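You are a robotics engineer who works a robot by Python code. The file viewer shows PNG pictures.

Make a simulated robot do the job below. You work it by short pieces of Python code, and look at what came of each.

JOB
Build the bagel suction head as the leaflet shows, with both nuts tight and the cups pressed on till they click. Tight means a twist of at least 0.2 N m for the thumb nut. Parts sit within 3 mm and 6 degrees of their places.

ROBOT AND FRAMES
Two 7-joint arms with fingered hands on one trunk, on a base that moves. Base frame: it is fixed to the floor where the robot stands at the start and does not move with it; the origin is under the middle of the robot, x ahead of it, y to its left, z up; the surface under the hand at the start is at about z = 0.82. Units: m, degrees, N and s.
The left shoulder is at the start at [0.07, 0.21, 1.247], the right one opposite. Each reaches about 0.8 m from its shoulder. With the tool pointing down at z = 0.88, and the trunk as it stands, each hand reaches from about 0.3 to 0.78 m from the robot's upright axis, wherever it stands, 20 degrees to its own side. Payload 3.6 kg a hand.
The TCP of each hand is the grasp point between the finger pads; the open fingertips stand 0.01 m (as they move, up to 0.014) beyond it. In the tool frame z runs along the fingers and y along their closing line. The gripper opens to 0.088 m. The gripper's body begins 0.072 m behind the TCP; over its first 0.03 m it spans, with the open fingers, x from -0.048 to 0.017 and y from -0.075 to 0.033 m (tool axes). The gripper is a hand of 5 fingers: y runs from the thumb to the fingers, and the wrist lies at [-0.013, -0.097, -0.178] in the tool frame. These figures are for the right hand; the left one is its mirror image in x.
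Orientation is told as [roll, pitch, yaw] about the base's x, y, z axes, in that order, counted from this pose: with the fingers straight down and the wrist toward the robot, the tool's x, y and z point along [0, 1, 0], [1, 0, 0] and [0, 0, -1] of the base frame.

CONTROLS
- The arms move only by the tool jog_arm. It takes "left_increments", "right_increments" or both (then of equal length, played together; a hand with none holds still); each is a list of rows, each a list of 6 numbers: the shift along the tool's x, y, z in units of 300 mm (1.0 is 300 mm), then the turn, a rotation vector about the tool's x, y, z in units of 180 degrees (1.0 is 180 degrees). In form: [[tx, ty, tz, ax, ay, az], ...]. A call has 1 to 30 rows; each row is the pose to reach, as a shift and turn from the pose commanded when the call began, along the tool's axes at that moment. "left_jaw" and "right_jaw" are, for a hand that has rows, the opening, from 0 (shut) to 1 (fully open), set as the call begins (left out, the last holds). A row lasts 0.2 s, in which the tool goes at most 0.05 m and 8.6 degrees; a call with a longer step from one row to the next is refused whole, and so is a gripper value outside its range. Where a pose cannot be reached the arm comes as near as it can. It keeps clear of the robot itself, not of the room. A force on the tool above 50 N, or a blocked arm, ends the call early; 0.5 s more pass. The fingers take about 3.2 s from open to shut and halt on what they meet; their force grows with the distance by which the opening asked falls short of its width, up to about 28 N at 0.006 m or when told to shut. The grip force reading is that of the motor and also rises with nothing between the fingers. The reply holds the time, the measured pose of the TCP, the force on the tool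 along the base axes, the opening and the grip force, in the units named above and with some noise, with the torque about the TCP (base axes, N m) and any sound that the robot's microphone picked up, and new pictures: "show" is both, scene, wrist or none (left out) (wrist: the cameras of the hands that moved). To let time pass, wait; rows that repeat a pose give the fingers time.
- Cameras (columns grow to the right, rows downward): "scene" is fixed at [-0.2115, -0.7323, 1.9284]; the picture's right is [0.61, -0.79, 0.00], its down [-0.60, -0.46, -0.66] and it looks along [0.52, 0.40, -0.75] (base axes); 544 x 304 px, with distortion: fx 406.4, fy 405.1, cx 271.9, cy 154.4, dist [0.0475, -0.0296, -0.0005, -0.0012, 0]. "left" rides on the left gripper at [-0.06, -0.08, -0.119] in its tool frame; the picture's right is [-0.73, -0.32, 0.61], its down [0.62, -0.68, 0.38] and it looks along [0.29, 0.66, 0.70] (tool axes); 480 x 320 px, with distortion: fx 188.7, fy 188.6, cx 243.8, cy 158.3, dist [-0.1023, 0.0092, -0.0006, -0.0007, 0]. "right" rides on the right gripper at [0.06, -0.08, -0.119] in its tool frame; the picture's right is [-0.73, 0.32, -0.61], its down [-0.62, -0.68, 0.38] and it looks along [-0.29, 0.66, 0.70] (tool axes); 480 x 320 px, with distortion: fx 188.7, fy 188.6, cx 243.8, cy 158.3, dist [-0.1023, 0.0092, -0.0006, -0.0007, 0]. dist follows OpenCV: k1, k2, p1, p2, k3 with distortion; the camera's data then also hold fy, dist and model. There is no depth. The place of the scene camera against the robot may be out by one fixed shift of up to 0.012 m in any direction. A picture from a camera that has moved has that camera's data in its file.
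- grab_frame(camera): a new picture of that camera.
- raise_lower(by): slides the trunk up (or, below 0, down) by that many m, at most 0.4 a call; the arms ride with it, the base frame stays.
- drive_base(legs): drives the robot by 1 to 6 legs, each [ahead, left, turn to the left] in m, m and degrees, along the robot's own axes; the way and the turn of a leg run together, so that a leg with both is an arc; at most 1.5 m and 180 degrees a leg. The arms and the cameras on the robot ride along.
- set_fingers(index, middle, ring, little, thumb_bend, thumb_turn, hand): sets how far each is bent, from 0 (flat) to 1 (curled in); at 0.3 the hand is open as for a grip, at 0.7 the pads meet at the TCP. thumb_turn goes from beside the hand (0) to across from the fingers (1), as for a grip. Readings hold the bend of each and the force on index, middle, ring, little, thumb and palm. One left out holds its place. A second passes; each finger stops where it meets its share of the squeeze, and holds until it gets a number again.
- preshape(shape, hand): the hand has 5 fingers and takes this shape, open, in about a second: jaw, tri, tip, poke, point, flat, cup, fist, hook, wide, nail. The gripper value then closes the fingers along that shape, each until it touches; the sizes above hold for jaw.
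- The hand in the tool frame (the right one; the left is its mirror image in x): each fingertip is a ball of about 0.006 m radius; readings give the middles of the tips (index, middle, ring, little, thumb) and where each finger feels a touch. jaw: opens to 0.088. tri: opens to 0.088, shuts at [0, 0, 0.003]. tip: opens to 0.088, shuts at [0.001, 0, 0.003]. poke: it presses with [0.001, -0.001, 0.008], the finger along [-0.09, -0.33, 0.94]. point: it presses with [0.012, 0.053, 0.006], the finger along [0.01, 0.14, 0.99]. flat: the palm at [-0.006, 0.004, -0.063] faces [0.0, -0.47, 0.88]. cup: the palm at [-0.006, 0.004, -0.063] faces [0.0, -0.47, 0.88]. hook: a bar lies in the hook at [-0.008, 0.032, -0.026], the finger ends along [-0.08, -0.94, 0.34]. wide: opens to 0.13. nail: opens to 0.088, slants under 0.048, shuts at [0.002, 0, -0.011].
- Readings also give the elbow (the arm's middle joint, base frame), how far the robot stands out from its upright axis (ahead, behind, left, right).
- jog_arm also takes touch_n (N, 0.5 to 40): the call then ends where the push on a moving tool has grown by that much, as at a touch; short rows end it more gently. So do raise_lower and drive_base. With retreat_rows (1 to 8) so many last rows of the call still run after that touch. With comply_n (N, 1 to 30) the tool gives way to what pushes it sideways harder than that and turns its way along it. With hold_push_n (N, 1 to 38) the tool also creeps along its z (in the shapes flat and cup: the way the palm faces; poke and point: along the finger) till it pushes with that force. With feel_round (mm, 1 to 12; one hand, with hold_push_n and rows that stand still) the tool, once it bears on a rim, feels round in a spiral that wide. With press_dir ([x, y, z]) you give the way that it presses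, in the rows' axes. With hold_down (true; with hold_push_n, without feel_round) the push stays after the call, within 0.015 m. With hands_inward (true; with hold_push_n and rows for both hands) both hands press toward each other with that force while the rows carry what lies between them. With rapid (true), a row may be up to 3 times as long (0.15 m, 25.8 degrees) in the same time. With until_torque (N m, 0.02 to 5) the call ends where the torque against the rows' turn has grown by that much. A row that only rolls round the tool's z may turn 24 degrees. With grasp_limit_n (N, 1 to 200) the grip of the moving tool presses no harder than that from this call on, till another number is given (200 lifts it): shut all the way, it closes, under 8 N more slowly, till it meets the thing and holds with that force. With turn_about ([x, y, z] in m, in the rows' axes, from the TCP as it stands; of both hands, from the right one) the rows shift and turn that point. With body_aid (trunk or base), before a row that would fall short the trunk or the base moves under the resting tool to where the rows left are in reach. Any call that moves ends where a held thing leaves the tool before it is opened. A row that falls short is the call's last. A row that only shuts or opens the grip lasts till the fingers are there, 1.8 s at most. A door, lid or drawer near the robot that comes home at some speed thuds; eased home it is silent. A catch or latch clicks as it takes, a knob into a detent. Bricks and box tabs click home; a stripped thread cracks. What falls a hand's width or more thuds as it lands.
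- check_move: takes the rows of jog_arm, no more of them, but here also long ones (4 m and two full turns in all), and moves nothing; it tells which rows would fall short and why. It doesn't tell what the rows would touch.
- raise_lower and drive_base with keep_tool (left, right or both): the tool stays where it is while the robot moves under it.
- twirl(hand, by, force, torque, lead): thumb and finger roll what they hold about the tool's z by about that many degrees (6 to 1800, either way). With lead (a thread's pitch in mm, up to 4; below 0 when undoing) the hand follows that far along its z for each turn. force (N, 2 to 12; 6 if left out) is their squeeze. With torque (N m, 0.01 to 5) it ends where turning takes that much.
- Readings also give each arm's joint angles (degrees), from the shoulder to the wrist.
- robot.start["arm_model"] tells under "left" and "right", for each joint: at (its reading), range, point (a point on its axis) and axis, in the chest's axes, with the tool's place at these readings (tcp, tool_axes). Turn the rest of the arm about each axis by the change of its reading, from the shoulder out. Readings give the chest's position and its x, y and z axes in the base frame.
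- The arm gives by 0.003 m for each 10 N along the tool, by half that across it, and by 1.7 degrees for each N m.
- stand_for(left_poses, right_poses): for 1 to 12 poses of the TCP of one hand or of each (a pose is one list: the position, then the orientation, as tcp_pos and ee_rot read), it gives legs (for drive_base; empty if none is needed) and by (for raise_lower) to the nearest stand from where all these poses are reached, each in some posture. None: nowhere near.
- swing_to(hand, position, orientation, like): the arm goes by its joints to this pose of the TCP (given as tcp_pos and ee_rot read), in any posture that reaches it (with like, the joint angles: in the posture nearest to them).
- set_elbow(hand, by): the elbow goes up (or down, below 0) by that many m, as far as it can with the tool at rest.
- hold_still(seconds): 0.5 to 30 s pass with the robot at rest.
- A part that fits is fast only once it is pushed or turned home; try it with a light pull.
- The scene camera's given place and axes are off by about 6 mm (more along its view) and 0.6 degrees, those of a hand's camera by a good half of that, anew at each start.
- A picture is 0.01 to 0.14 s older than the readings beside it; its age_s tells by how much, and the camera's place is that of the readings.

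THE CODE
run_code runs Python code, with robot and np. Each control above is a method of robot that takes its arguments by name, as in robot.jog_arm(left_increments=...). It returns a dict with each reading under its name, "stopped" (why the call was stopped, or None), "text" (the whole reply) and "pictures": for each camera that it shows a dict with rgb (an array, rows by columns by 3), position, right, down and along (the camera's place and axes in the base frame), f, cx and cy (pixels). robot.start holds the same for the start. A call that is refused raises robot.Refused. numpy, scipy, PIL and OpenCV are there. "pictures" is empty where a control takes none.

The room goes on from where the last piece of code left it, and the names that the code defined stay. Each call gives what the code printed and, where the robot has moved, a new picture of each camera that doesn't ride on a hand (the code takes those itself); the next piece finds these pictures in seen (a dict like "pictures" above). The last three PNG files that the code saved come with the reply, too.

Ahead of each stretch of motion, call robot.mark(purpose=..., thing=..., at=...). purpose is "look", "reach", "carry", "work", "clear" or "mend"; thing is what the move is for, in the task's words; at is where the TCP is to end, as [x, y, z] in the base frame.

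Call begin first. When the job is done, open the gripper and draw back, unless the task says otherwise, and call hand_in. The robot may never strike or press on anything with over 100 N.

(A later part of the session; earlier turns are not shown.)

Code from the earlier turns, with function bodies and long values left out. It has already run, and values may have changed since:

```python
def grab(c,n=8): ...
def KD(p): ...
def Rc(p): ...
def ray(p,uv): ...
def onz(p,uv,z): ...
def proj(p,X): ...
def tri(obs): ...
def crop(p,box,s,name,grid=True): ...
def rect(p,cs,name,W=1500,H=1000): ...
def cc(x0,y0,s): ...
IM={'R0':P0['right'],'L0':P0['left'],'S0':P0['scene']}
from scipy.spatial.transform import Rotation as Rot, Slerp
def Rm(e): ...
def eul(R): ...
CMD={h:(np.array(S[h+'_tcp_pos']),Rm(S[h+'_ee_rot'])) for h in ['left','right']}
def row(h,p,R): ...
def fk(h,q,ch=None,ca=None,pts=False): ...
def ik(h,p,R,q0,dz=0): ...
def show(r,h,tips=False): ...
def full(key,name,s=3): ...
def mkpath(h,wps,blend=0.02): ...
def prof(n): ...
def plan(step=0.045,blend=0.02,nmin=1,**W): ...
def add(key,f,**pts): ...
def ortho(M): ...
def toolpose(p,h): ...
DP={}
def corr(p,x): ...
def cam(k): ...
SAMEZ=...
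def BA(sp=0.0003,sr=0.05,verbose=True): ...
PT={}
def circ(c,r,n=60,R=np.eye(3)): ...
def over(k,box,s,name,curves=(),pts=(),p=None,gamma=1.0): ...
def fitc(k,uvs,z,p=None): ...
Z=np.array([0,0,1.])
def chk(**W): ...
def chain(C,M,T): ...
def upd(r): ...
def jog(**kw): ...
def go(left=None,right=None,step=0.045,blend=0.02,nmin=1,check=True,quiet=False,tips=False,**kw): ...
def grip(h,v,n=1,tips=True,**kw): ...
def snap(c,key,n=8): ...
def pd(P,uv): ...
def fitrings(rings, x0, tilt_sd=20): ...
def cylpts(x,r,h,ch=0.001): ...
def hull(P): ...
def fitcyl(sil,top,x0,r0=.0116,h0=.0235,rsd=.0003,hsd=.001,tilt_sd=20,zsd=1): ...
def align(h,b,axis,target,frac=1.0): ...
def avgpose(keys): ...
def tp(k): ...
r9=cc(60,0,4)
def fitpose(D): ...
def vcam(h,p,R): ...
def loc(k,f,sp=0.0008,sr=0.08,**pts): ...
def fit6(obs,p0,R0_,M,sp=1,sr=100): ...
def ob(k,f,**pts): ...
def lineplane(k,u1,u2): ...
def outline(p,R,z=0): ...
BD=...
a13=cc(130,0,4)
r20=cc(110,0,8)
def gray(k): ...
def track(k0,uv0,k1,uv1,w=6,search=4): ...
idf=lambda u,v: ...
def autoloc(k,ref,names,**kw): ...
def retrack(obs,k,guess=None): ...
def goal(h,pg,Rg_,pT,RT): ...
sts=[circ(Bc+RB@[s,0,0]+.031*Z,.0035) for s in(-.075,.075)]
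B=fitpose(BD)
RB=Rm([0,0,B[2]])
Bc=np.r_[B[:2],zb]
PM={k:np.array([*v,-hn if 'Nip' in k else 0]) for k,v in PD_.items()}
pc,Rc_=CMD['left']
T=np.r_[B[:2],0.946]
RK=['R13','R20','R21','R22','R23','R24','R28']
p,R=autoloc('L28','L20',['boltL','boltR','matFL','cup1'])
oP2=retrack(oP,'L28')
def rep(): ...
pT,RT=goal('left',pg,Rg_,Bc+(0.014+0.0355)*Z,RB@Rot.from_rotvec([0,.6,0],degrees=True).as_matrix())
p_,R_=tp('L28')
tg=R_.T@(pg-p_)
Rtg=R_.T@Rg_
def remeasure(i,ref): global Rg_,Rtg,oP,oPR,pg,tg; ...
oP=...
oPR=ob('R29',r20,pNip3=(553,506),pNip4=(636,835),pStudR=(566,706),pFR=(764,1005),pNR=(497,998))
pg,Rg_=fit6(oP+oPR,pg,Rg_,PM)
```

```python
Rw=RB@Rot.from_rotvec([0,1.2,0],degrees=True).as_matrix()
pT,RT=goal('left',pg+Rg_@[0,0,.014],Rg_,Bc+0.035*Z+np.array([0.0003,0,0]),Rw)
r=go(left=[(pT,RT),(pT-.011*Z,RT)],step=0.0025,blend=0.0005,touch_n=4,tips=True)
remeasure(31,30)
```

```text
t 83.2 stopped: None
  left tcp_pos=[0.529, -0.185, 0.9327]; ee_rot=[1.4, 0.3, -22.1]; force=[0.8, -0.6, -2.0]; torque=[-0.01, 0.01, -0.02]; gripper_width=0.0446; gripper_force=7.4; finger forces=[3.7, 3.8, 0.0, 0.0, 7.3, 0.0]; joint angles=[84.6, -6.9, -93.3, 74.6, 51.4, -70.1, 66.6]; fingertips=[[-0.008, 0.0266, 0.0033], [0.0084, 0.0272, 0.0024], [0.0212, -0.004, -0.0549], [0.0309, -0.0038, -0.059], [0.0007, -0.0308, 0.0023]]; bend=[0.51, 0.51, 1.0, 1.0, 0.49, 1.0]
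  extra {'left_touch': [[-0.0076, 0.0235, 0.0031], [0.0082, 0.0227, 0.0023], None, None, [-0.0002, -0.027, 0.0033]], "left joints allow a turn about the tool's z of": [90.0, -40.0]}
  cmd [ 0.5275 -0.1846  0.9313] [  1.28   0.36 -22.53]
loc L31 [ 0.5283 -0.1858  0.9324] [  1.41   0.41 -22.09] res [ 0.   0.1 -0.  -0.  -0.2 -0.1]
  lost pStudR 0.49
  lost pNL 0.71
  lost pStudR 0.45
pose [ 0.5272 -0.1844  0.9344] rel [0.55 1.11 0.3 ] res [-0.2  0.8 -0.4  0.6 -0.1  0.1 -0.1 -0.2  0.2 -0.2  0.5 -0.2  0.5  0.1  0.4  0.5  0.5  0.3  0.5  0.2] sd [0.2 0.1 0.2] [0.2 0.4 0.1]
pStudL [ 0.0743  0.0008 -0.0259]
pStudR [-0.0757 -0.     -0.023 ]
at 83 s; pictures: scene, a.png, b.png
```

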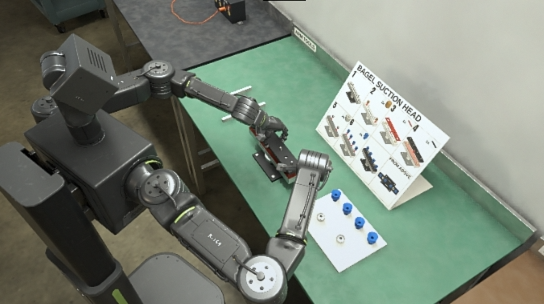

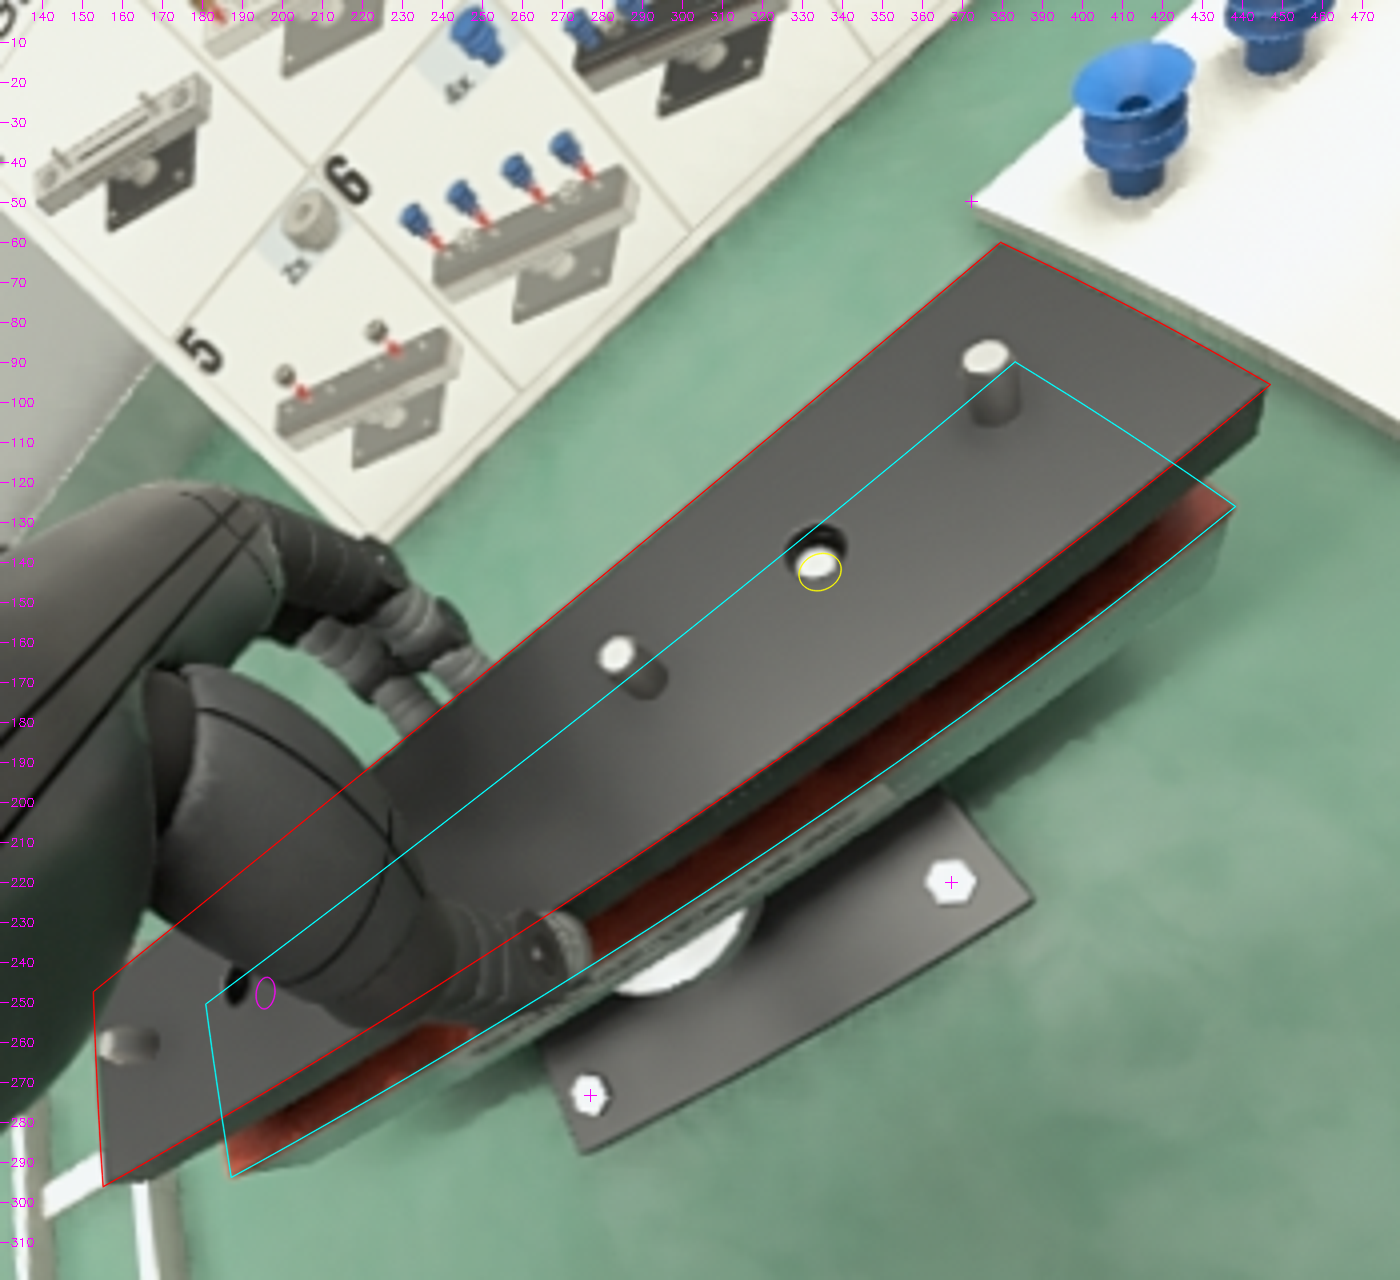

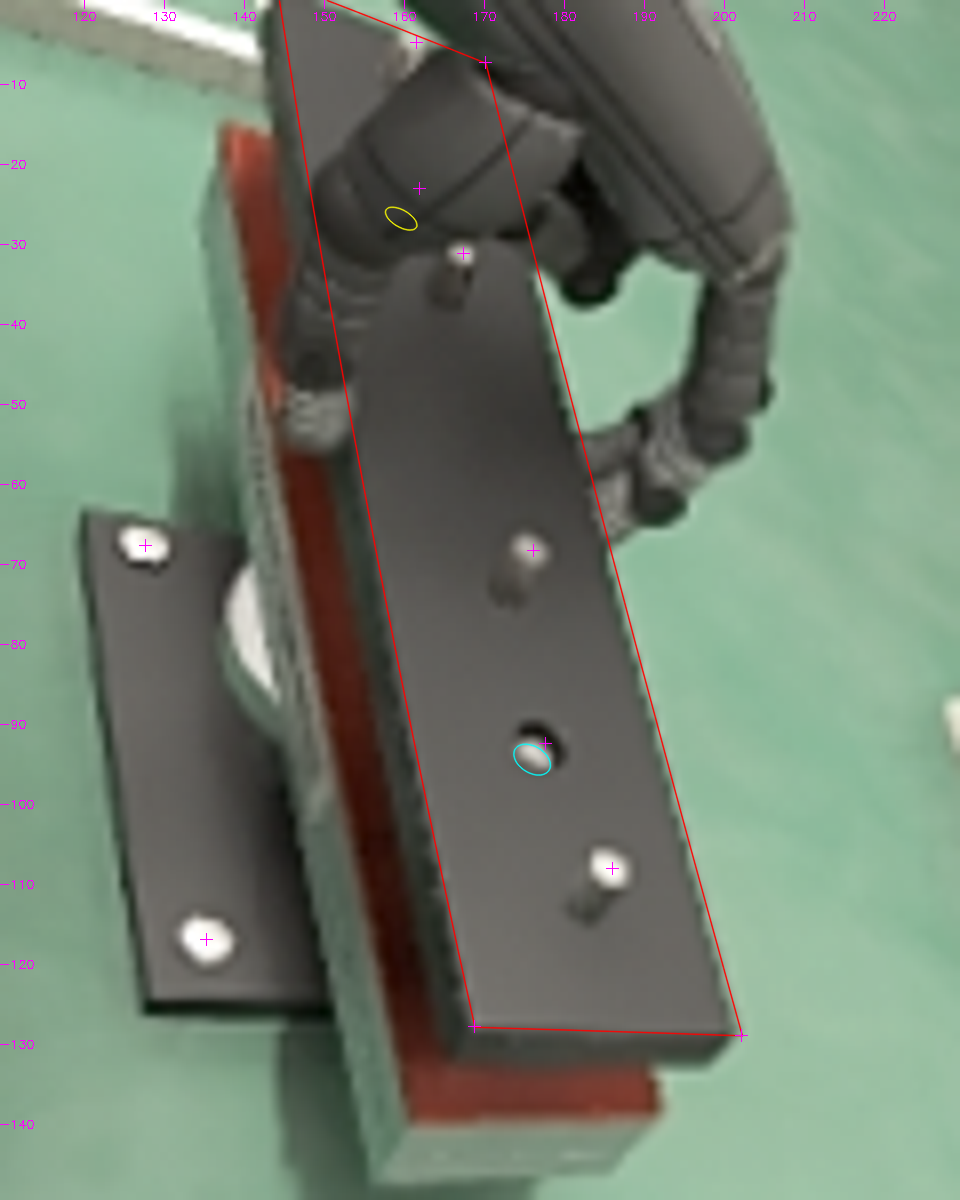

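```python
pT,RT=goal('left',pg+Rg_@[0,0,.014],Rg_,Bc+0.018*Z,RB)
r=go(left=[(pT,RT),(pT-.0175*Z,RT)],step=0.0035,blend=0.001,touch_n=6,tips=True)
remeasure(32,31)
```

```text
t 85.8 stopped: None
  left tcp_pos=[0.5284, -0.1824, 0.9096]; ee_rot=[0.3, -0.3, -22.2]; force=[0.1, 0.0, 0.8]; torque=[-0.01, -0.02, -0.01]; gripper_width=0.0441; gripper_force=7.6; finger forces=[5.1, 4.2, 0.0, 0.0, 9.1, 0.0]; joint angles=[82.5, -6.1, -95.4, 74.9, 49.1, -67.0, 68.7]; fingertips=[[-0.0065, 0.0276, 0.003], [0.0074, 0.027, 0.0025], [0.0212, -0.004, -0.0549], [0.0309, -0.0038, -0.059], [0.0001, -0.0309, 0.0014]]; bend=[0.51, 0.51, 1.0, 1.0, 0.5, 1.0]
  extra {'left_touch': [[-0.0066, 0.0227, 0.0031], [0.0078, 0.023, 0.0028], None, None, [0.0, -0.0273, 0.003]], "left joints allow a turn about the tool's z of": [90.0, -40.0]}
  cmd [ 0.5274 -0.1836  0.9073] [  0.17  -0.19 -22.23]
loc L32 [ 0.5275 -0.1841  0.9103] [  0.36  -0.24 -22.11] res [ 0.1 -0.  -0.   0.3  0.  -0.2]
  lost pStudL 0.5
  lost pFR 0.68
  lost pNR 0.8
  lost pNR 0.75
pose [ 0.5265 -0.1832  0.913 ] rel [ 1.76 -0.12 -0.15] res [ 0.2  0.  -0.3  0.2  0.1  0.1  0.4 -0.2  0.3  0.4  0.   0.1] sd [0.4 0.2 0.3] [0.6 1.4 0.1]
pStudL [ 0.0749 -0.0013 -0.0029]
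pStudR [-0.0751 -0.0009 -0.0032]
at 86 s; pictures: scene, a.png, b.png
```

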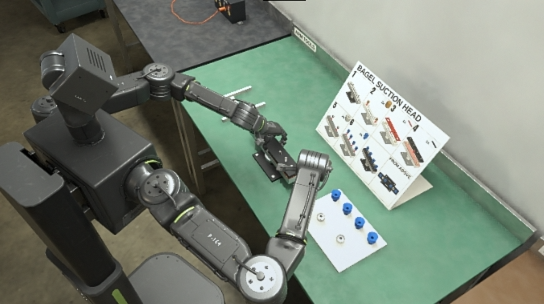

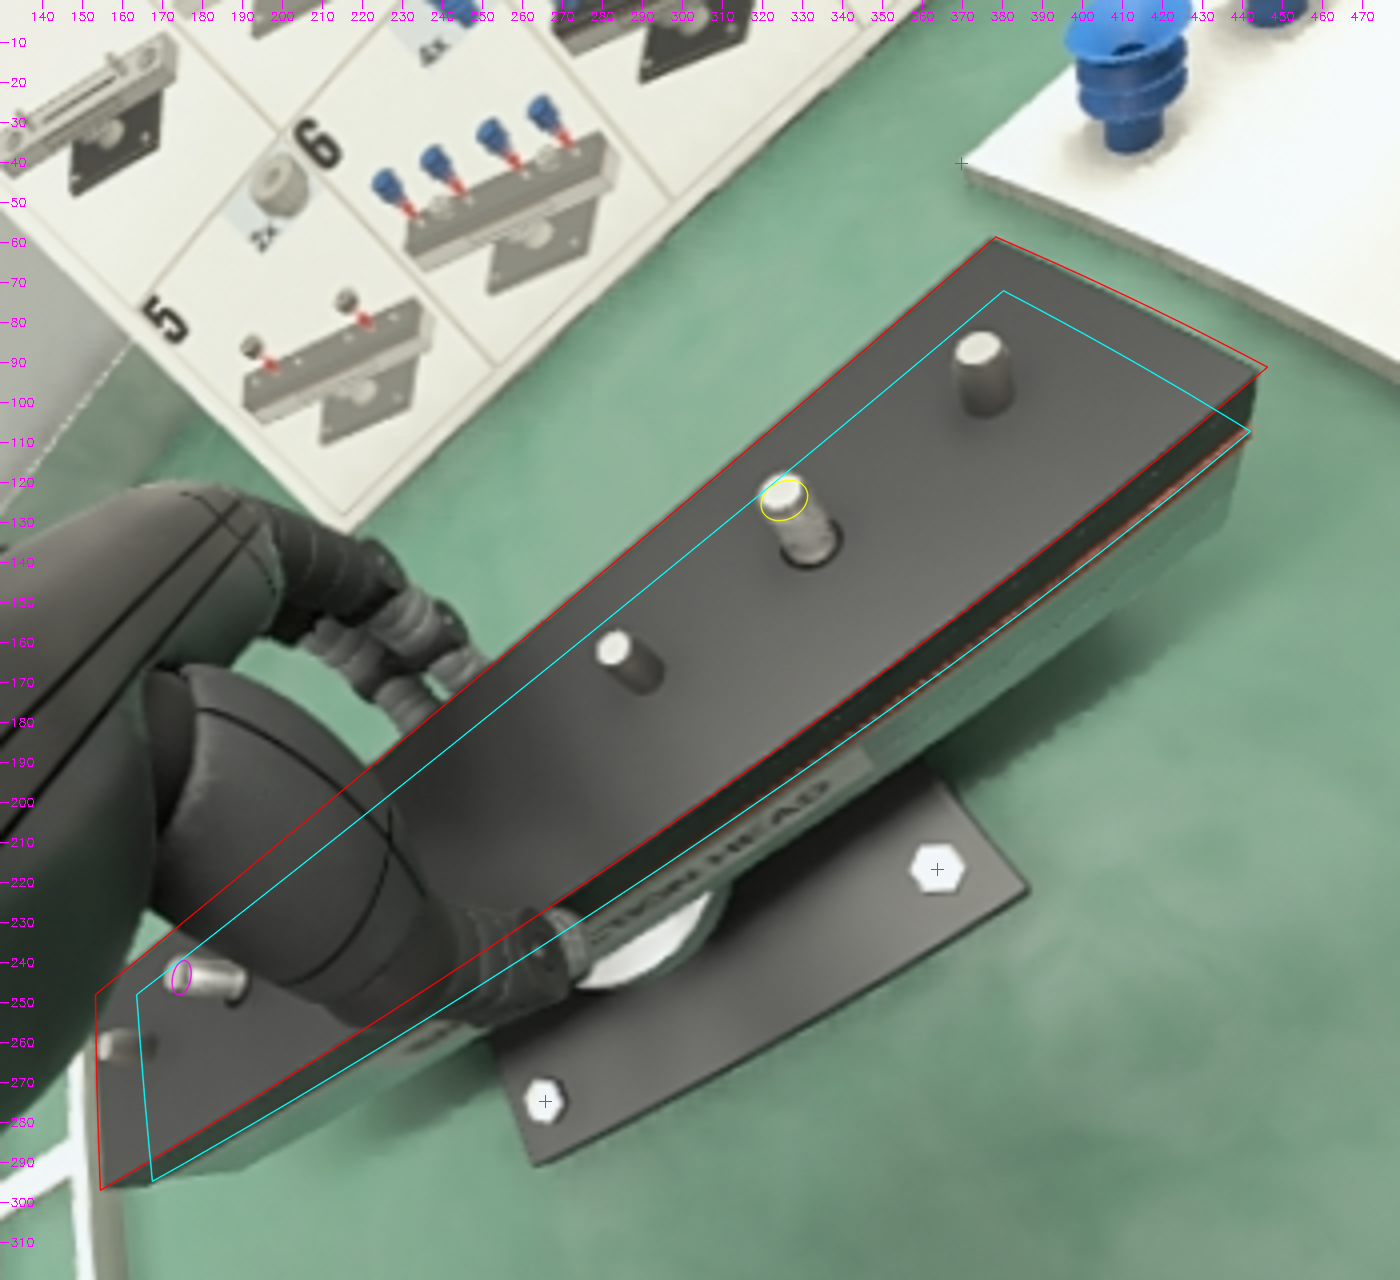

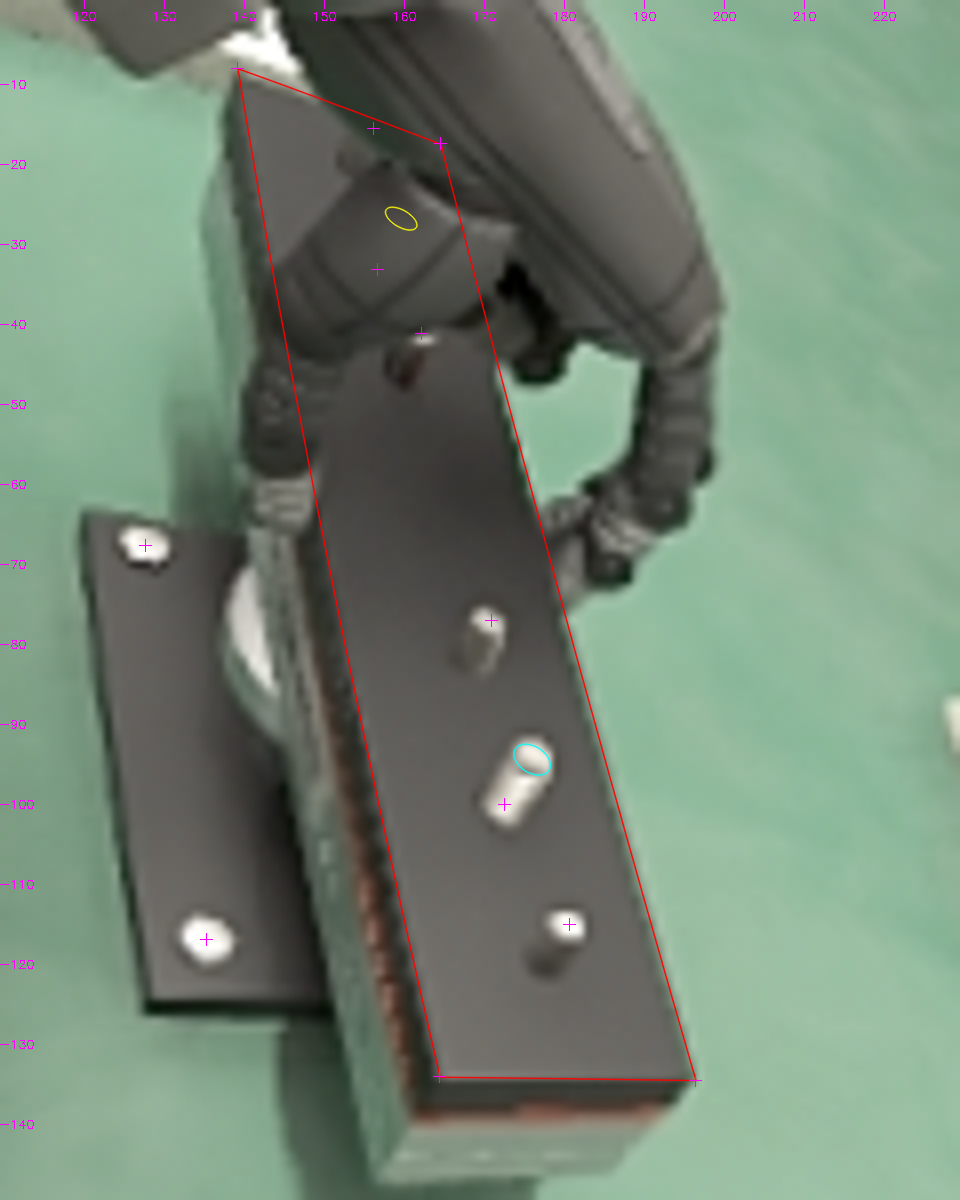

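```python
top=Bc+0.017*Z
for xy in[(.60,.06),(.57,.07)]:
 for z in[.99,1.02]:
  for yaw in[-45,-62]:
    print(xy,z,yaw,proj(vcam('left',[*xy,z],Rm([0,0,yaw])),[top+RB@[s,0,-h] for s,h in[(.11,.05),(.11,0),(-.11,.05),(-.11,0)]]).round(0).ravel(),chk(left=[(CMD['left'][0]+.07*Z,RB),([*xy,z],Rm([0,0,yaw]))])[:30])
n2=PT['nut1']
over('R3',(80,35,140,95),15,'a.png',[circ(np.r_[n2[:2],z],r_) for z,r_ in[(.8465,.0045),(.8435,.0145),(.8325,.0145),(.827,.011)]])
over('R9',(175,40,225,90),18,'b.png',[circ(np.r_[n2[:2],z],r_) for z,r_ in[(.8465,.0045),(.8435,.0145),(.8325,.0145),(.827,.011)]])
print(PT['nut1'],PT['nut2'],PT['matNR'])
```

```text
(0.6, 0.06) 0.99 -45 [329.  71. 342. 101. 407. -59. 410. -21.] every row is in reach
(0.6, 0.06) 0.99 -62 [292.  78. 308. 103. 328. -30. 339.  -2.] every row is in reach
(0.6, 0.06) 1.02 -45 [337.  90. 347. 115. 409. -35. 412.  -1.] every row is in reach
(0.6, 0.06) 1.02 -62 [302.  94. 316. 116. 335. -12. 343.  13.] every row is in reach
(0.57, 0.07) 0.99 -45 [303.  70. 318.  98. 381. -51. 387. -17.] every row is in reach
(0.57, 0.07) 0.99 -62 [269.  83. 287. 106. 310. -21. 321.   5.] every row is in reach
(0.57, 0.07) 1.02 -45 [313.  88. 325. 111. 385. -30. 390.   1.] every row is in reach
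(0.57, 0.07) 1.02 -62 [281.  98. 296. 117. 317.  -5. 327.  19.] every row is in reach
[ 0.4272 -0.4423  0.8468] [ 0.3988 -0.5307  0.8467] [ 0.3105 -0.5807  0.8279]
at 86 s; pictures: scene, a.png, b.png
```

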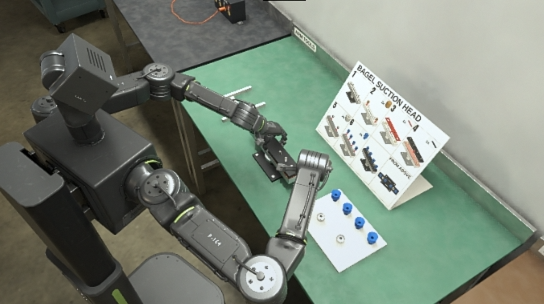

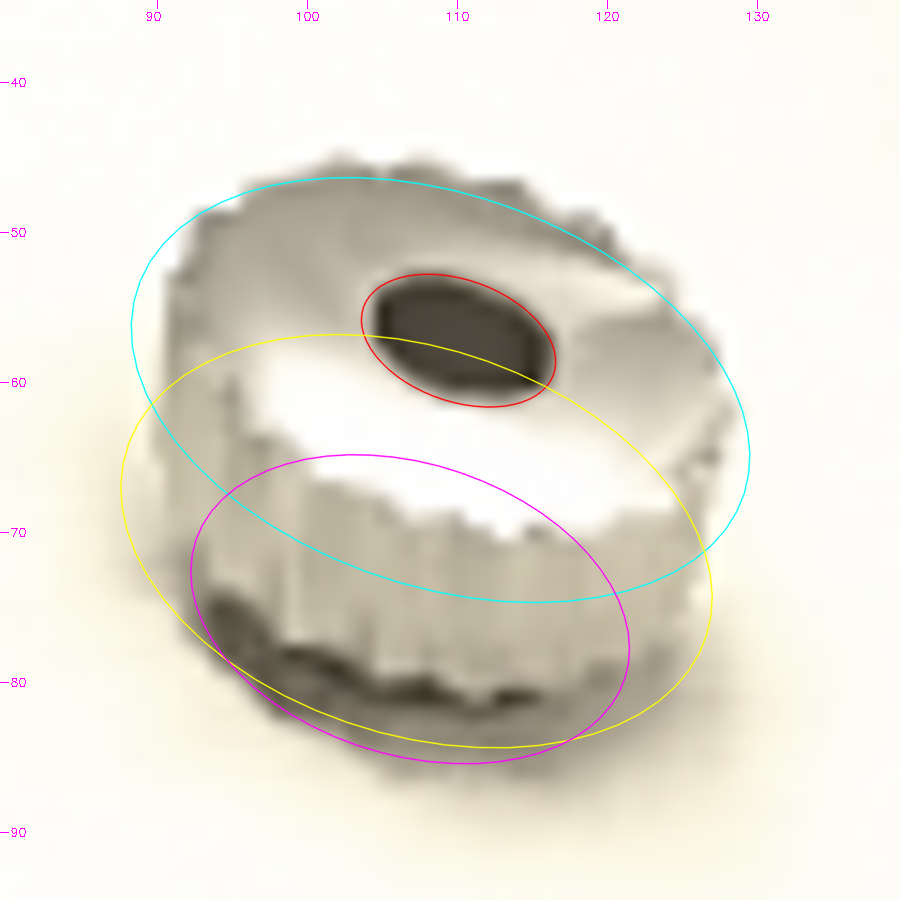

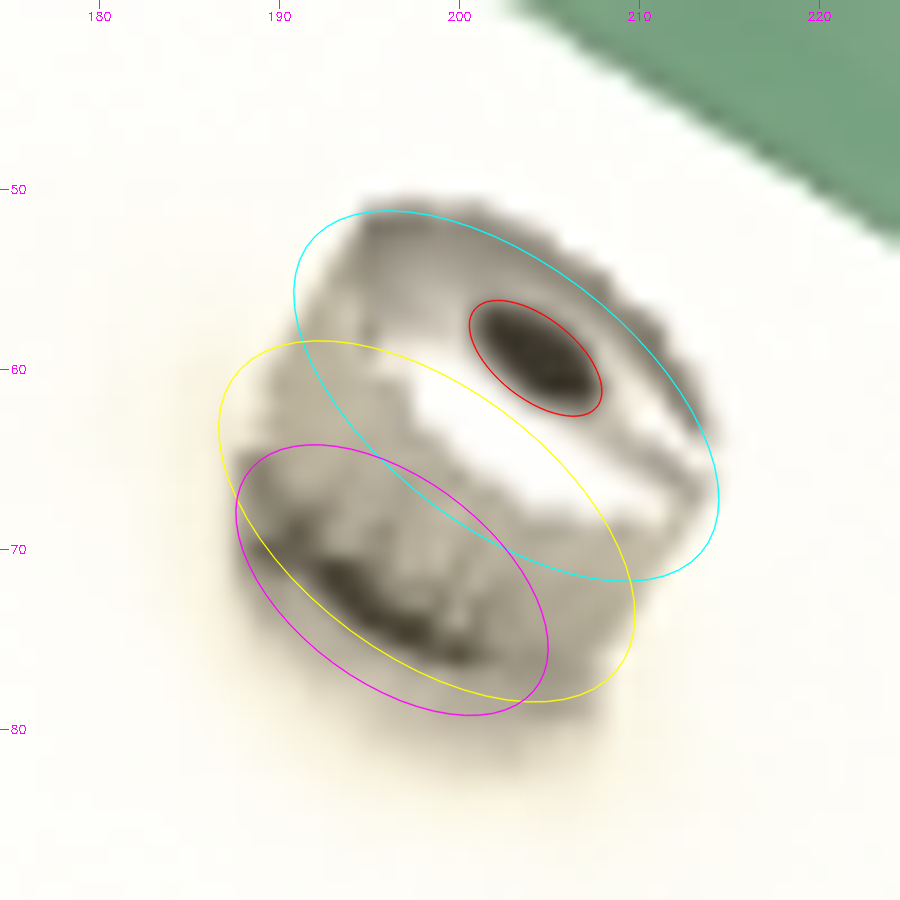

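```python
pc,Rc_=CMD['left']
robot.mark(purpose='clear',thing='black plate',at=[.565,.07,1.035])
r=grip('left',0.75,tips=False)
snap('right','R33')
Rn=Rm([0,0,0]); gn=np.r_[PT['nut1'][:2],0.8425]
robot.mark(purpose='reach',thing='first thumb nut',at=gn.tolist())
upd(robot.preshape(shape='tip',hand='right'))
CMD['right']=(np.array([0.4113,-0.402,1.0215]),Rm([0.05,0,20.1]))
r=go(left=[(np.r_[pc[:2],0.99],RB),([.565,.07,1.035],Rm([0,0,-62]))],right=[(gn+.07*Z,Rn),(gn+.022*Z,Rn)],right_jaw=0.045/0.088,blend=0.025,tips=True)
snap('left','L34');snap('right','R34')
over('L34',(230,0,400,190),6,'a.png',[outline(top,RB)],pts=[top+RB@v for v in PM.values()]+[PT['boltL'],PT['boltR']],gamma=.8)
over('R34',(60,0,400,320),4,'b.png',pts=[PT[n] for n in PT if n[0] in 'ncmlb'])
print(tp('R34')[0])
```

```text
t 88.3 stopped: None
  left tcp_pos=[0.5284, -0.1821, 0.91]; ee_rot=[0.4, -0.1, -22.0]; force=[0.2, 0.1, 0.4]; torque=[0.04, -0.01, -0.02]; gripper_width=0.0665; gripper_force=0.0; finger forces=[0.1, 0.0, 0.1, 0.1, 0.0, 0.0]; joint angles=[82.5, -6.1, -95.4, 75.0, 49.2, -67.1, 68.6]
  extra {'left_mean force': [0.08, -0.35, -0.05], 'right_mean force': [-0.07, -0.03, 0.14], "left joints allow a turn about the tool's z of": [90.0, -40.0]}
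t 91.9 stopped: None
  left tcp_pos=[0.5647, 0.0711, 1.0371]; ee_rot=[0.0, -0.4, -61.6]; force=[-0.8, 0.1, 0.7]; torque=[0.02, 0.01, 0.0]; gripper_width=0.0667; gripper_force=0.2; finger forces=[0.0, 0.0, 0.0, 0.0, 0.0, 0.1]; joint angles=[88.7, 37.9, -79.2, 90.8, 95.1, -63.0, -9.9]; fingertips=[[-0.0069, 0.0386, 0.0037], [0.0077, 0.0391, 0.0033], [0.0211, -0.0063, -0.0472], [0.0294, -0.0067, -0.0521], [-0.0002, -0.0401, 0.0035]]; bend=[0.4, 0.4, 0.95, 0.96, 0.4, 0.98]
  right tcp_pos=[0.4251, -0.44, 0.8639]; ee_rot=[0.0, 0.1, -0.1]; force=[-0.4, -0.1, -0.6]; torque=[0.02, 0.03, -0.03]; gripper_width=0.044; gripper_force=0.0; finger forces=[0.1, 0.0, 0.0, 0.1, 0.0, 0.0]; joint angles=[89.2, 96.3, -112.8, 114.6, 58.3, -35.2, 34.3]; fingertips=[[-0.0002, 0.0276, 0.0039], [-0.0074, -0.003, -0.0405], [-0.0212, -0.0052, -0.0462], [-0.0288, -0.007, -0.0521], [-0.0007, -0.0286, 0.0032]]; bend=[0.49, 0.93, 0.95, 0.96, 0.51, 1.0]
  extra {"left joints allow a turn about the tool's z of": [50.0, -130.0], "right joints allow a turn about the tool's z of": [60.0, -10.0]}
  cmd [0.565 0.07  1.035] [  0.   0. -62.]
  cmd [ 0.4272 -0.4423  0.8645] [-0.  0.  0.]
[ 0.4249 -0.4393  0.8642]
at 92 s; pictures: scene, a.png, b.png
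```

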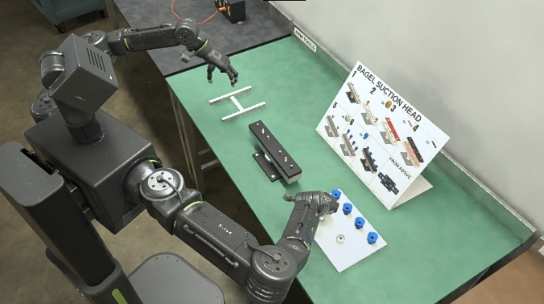

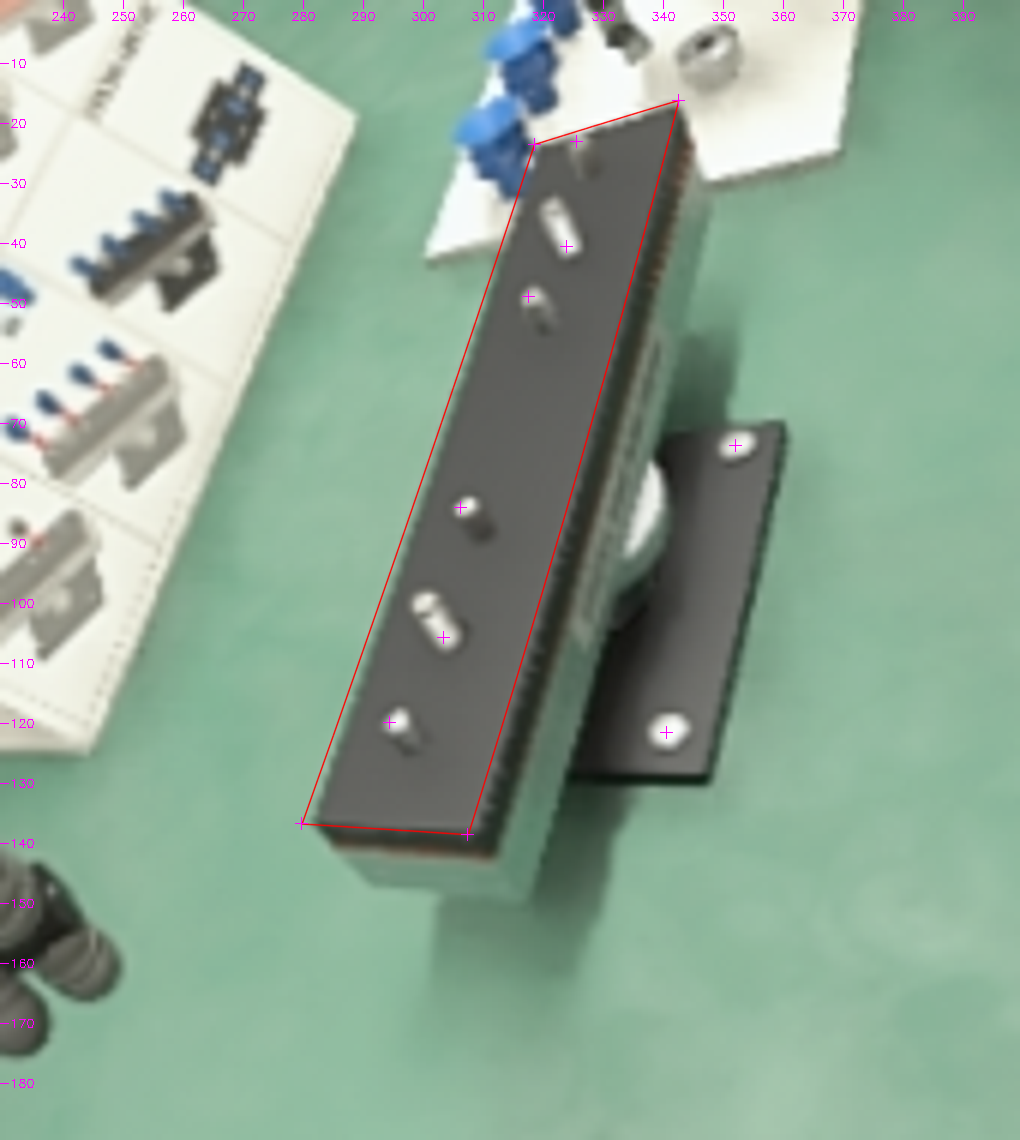

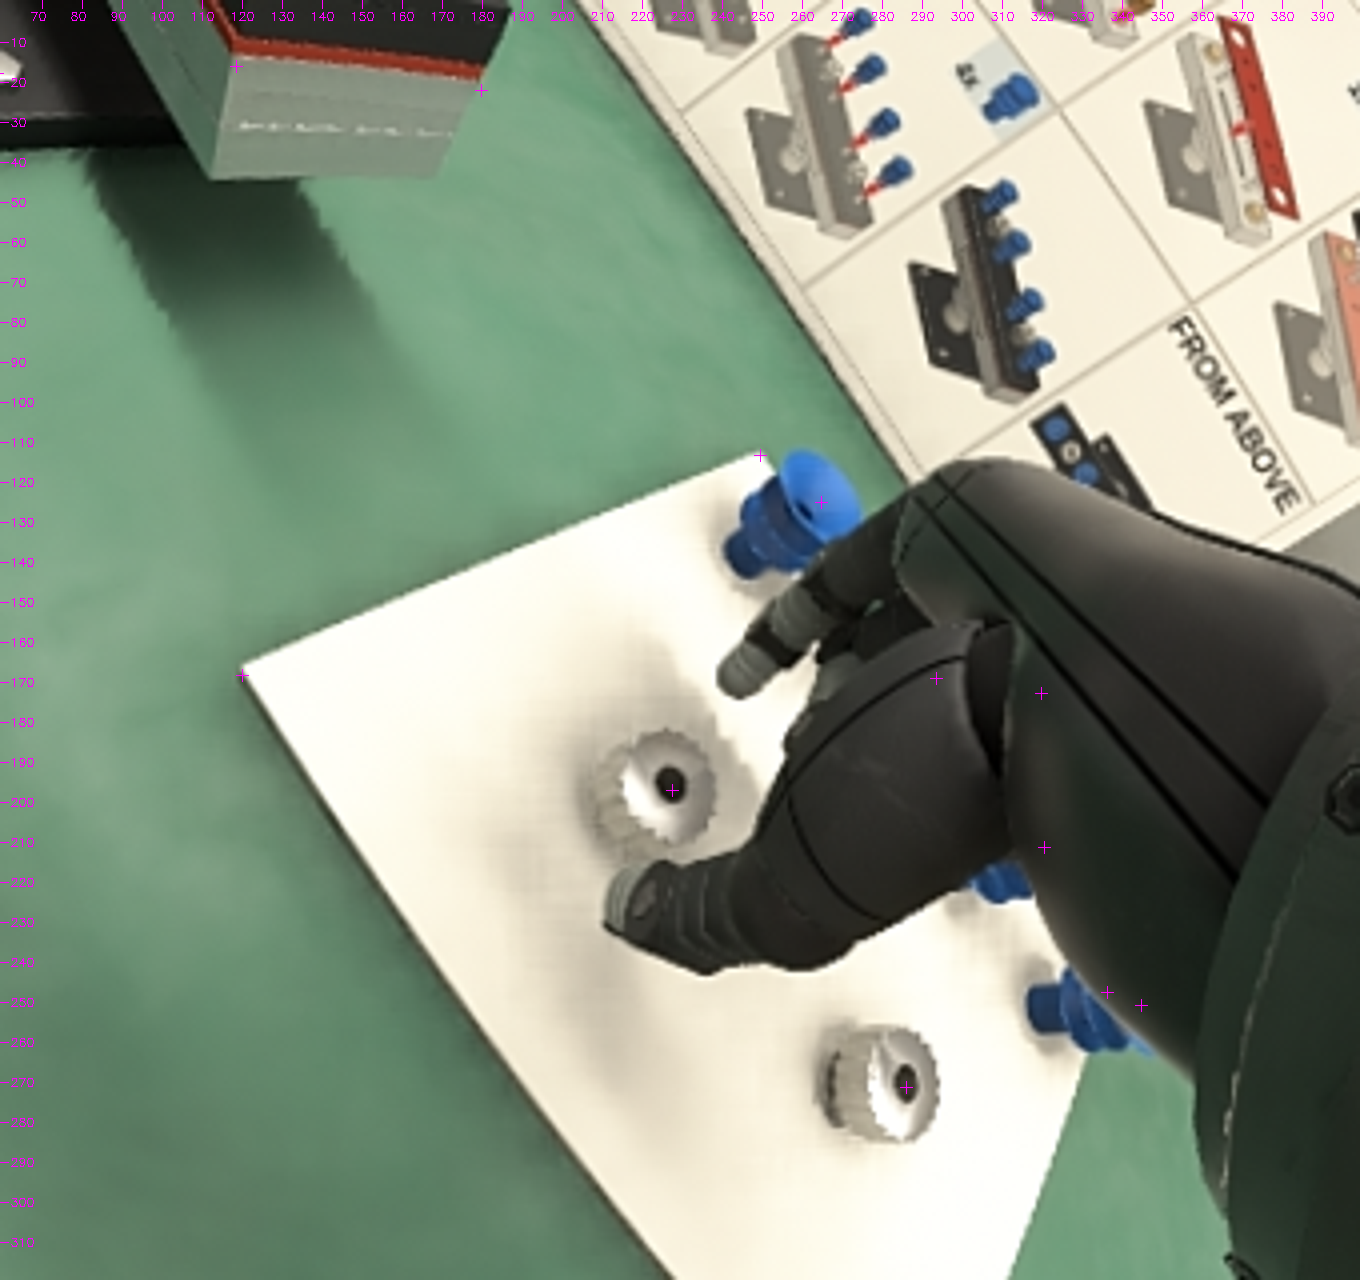

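```python
l34=cc(230,0,6)
add('R34',r9,nut1=(670,785),nut2=(905,1083),matNL=(238,665),matFL=(758,449),bodyNR=(235,54),bodyFR=(481,80))
add('L34',l34,boltL=(669,731),boltR=(738,444),matFL=(424,259),matNL=(841,148),nut1=(703,43),bodyNL=(499,860),bodyFL=(337,850),N1=(398,720),N2=(467,507),N3=(534,296),SL=(424,602),SR=(552,207),TNL=(479,833),TFL=(312,822))
add('L32',a13,boltL=(544,1100),boltR=(937,868),matFL=(961,164),N4=(979,348),N3=(613,647),SR=(780,490),SL=(172,976),TFR=(996,239),TNR=(1258,370))
over('R33',(110,0,230,150),8,'b.png',gamma=.8)
BA(0.0008,0.08,False)
p,R=tp('R34'); print(p,eul(R)); gn=np.r_[PT['nut1'][:2],0.8425]
pc,Rc_=CMD['right']; T=pc+gn-p
r=go(right=[(T+.01*Z,Rc_),(T,Rc_)],step=0.01,blend=0.004,right_jaw=0.037/0.088)
snap('right','R35'); p,R=autoloc('R35','R34',['nut1','nut2','matNL','matFL']); e=R.T@(gn-p); print(e)
over('R35',(180,140,300,260),8,'a.png',pts=[PT['nut1'],p+R@[0,0,-.0043]])
```

```text
right [3.9968 1.8083 0.5995] [ 0.2327 -0.0291 -0.0186] sd [0.4547 0.4123 0.9156]
left [-2.4982 -3.4539  6.5286] [-0.0361 -0.1005  0.0401] sd [0.4513 0.4222 1.0149]
scene [ 0.968   0.798  -3.9345] [-0.2676  0.2224  0.0074] sd [4.6273 4.2952 2.6561]
rms 0.46414133177188016
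[ 0.4245 -0.4405  0.8635] [-0.0252  0.1152 -0.1063]
t 93.1 stopped: None
  right tcp_pos=[0.4282, -0.442, 0.8439]; ee_rot=[0.0, 0.1, -0.1]; force=[-0.8, 0.9, 1.4]; torque=[0.01, 0.01, 0.02]; gripper_width=0.0367; gripper_force=0.1; finger forces=[0.0, 0.0, 0.1, 0.0, 0.1, 0.0]; joint angles=[87.2, 93.9, -114.7, 112.1, 55.1, -31.6, 37.6]
  extra {"right joints allow a turn about the tool's z of": [90.0, 0.0]}
  cmd [ 0.4298 -0.444   0.8435] [-0.  0.  0.]
loc R35 [ 0.4278 -0.4423  0.8434] [-0.03 -0.01 -0.13] res [ 0.1 -0.   0.   0.  -0.3 -0.   0.1  0.1]
[ 0.0001 -0.0007  0.0009]
at 93 s; pictures: scene, b.png, a.png
```

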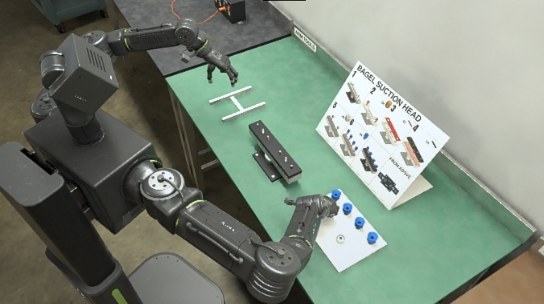

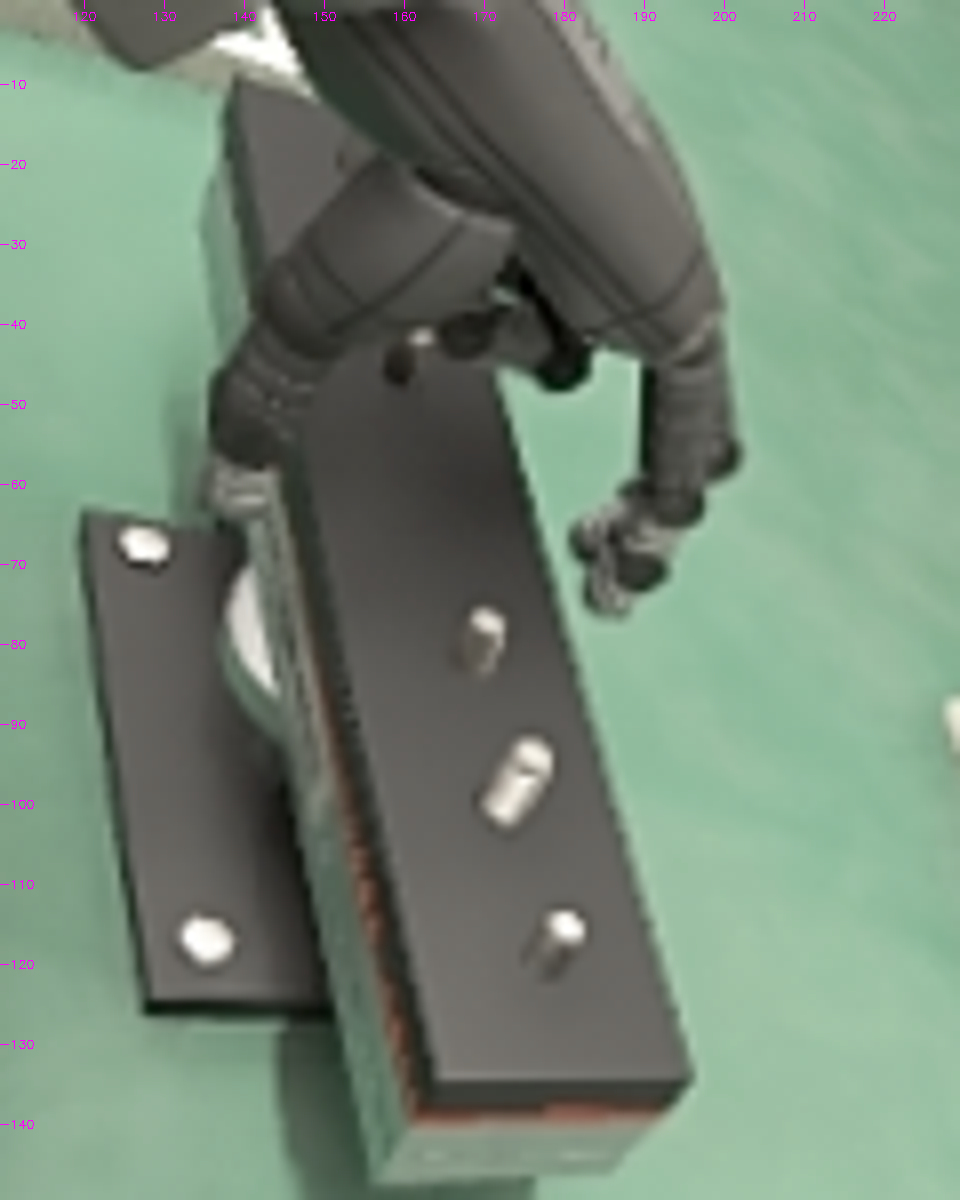

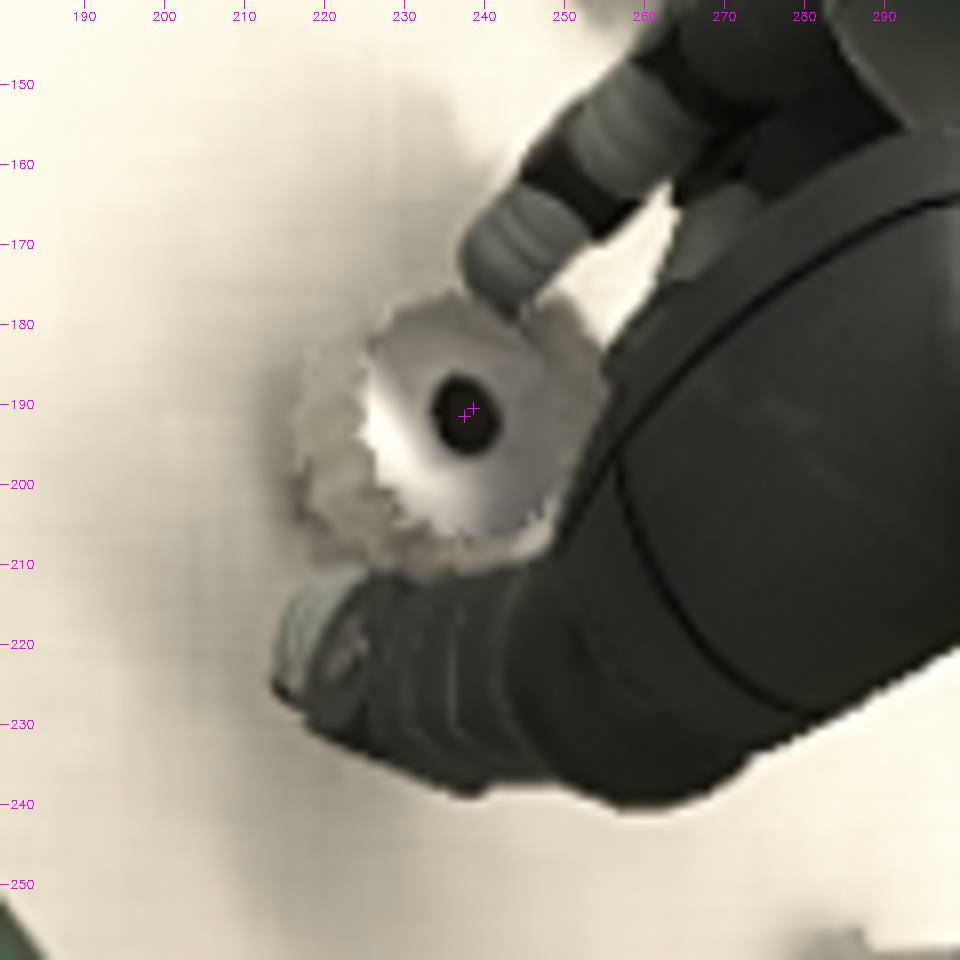

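```python
for q in['position','right','down','along']: IM['R33'][q]=IM['R28'][q]
add('R33',r20,boltL=(145,544),boltR=(207,940),N4=(565,927),N3=(487,621),SR=(534,751),TNR=(438,1080),TFR=(694,1080),TNL=(238,77))
add('R24',r20,boltL=(145,544),boltR=(207,940),SR=(534,751),SL=(403,213))
SAMEZ+= [['N1','N2','N3','N4'],['SL','SR'],['TNL','TFL','TNR','TFR']]
BA(0.0008,0.08,False)
B=fitpose(BD); RB=Rm([0,0,B[2]]); zb=PT['pockL'][2]; Bc=np.r_[B[:2],zb]
for n in['N3','N4','SL','SR','TNL','TNR','TFR']: print(n,PT[n],RB.T@(PT[n]-Bc))
zm=PT['matNR'][2]; print(zm,PT['nut1'])
r=grip('right',0.020/0.088,grasp_limit_n=7)
snap('right','R36')
over('R36',(180,140,300,260),8,'a.png',pts=[PT['nut1']],p=dict(cam('R35'),rgb=IM['R36']['rgb']))
```

```text
right [4.0213 1.8419 0.6106] [ 0.2386 -0.0354 -0.0138] sd [0.45   0.4056 0.9074]
left [-2.5531 -3.3705  6.6256] [-0.014  -0.0879  0.0369] sd [0.4407 0.4172 1.009 ]
scene [ 0.8818  0.7132 -3.9138] [-0.2704  0.2262  0.0121] sd [4.6194 4.2767 2.644 ]
rms 0.4594206879696193
[  0.5267  -0.1833 -22.2072] [ 0.3 -0.3  0.6 -0.3 -0.2  0.  -0.4  0.4 -0.1  0.3  0.1 -0.1 -0.4 -0.   0.1 -0.1  0.   0.4 -0.  -0.2]
N3 [ 0.5112 -0.2202  0.9249] [-0.04   -0.0004 -0.0284]
N4 [ 0.485  -0.2849  0.9247] [-0.1098 -0.0002 -0.0283]
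SL [ 0.5551 -0.1136  0.929 ] [ 0.0752 -0.     -0.0326]
SR [ 0.4983 -0.2525  0.9291] [-0.0748 -0.0001 -0.0327]
TNL [ 0.5538 -0.0494  0.9119] [ 0.1342 -0.0255 -0.0155]
TNR [ 0.4532 -0.2989  0.9121] [-0.1348 -0.0243 -0.0157]
TFR [ 0.4984 -0.3171  0.9119] [-0.1346  0.0244 -0.0155]
0.8280365474623284 [ 0.4271 -0.4422  0.8468]
t 94.6 stopped: None
  right tcp_pos=[0.4282, -0.442, 0.8439]; ee_rot=[0.0, 0.0, -0.1]; force=[-0.7, 0.1, 0.7]; torque=[0.0, 0.02, -0.01]; gripper_width=0.0238; gripper_force=7.1; finger forces=[5.3, 0.0, 0.0, 0.0, 5.4, 0.0]; joint angles=[87.2, 93.9, -114.7, 112.1, 55.0, -31.6, 37.6]; fingertips=[[0.0014, 0.0167, 0.0027], [-0.006, -0.0036, -0.0439], [-0.0209, -0.0055, -0.0498], [-0.0294, -0.0072, -0.0546], [-0.0003, -0.0181, 0.0023]]; bend=[0.6, 0.97, 0.98, 0.99, 0.59, 1.0]
  extra {'left_mean force': [0.07, 0.01, -0.11], 'right_mean force': [-0.05, 0.15, -0.13], 'right_touch': [[0.0016, 0.0128, 0.003], None, None, None, [-0.0009, -0.0133, 0.0015]], "right joints allow a turn about the tool's z of": [90.0, 0.0]}
at 95 s; pictures: scene, a.png
```

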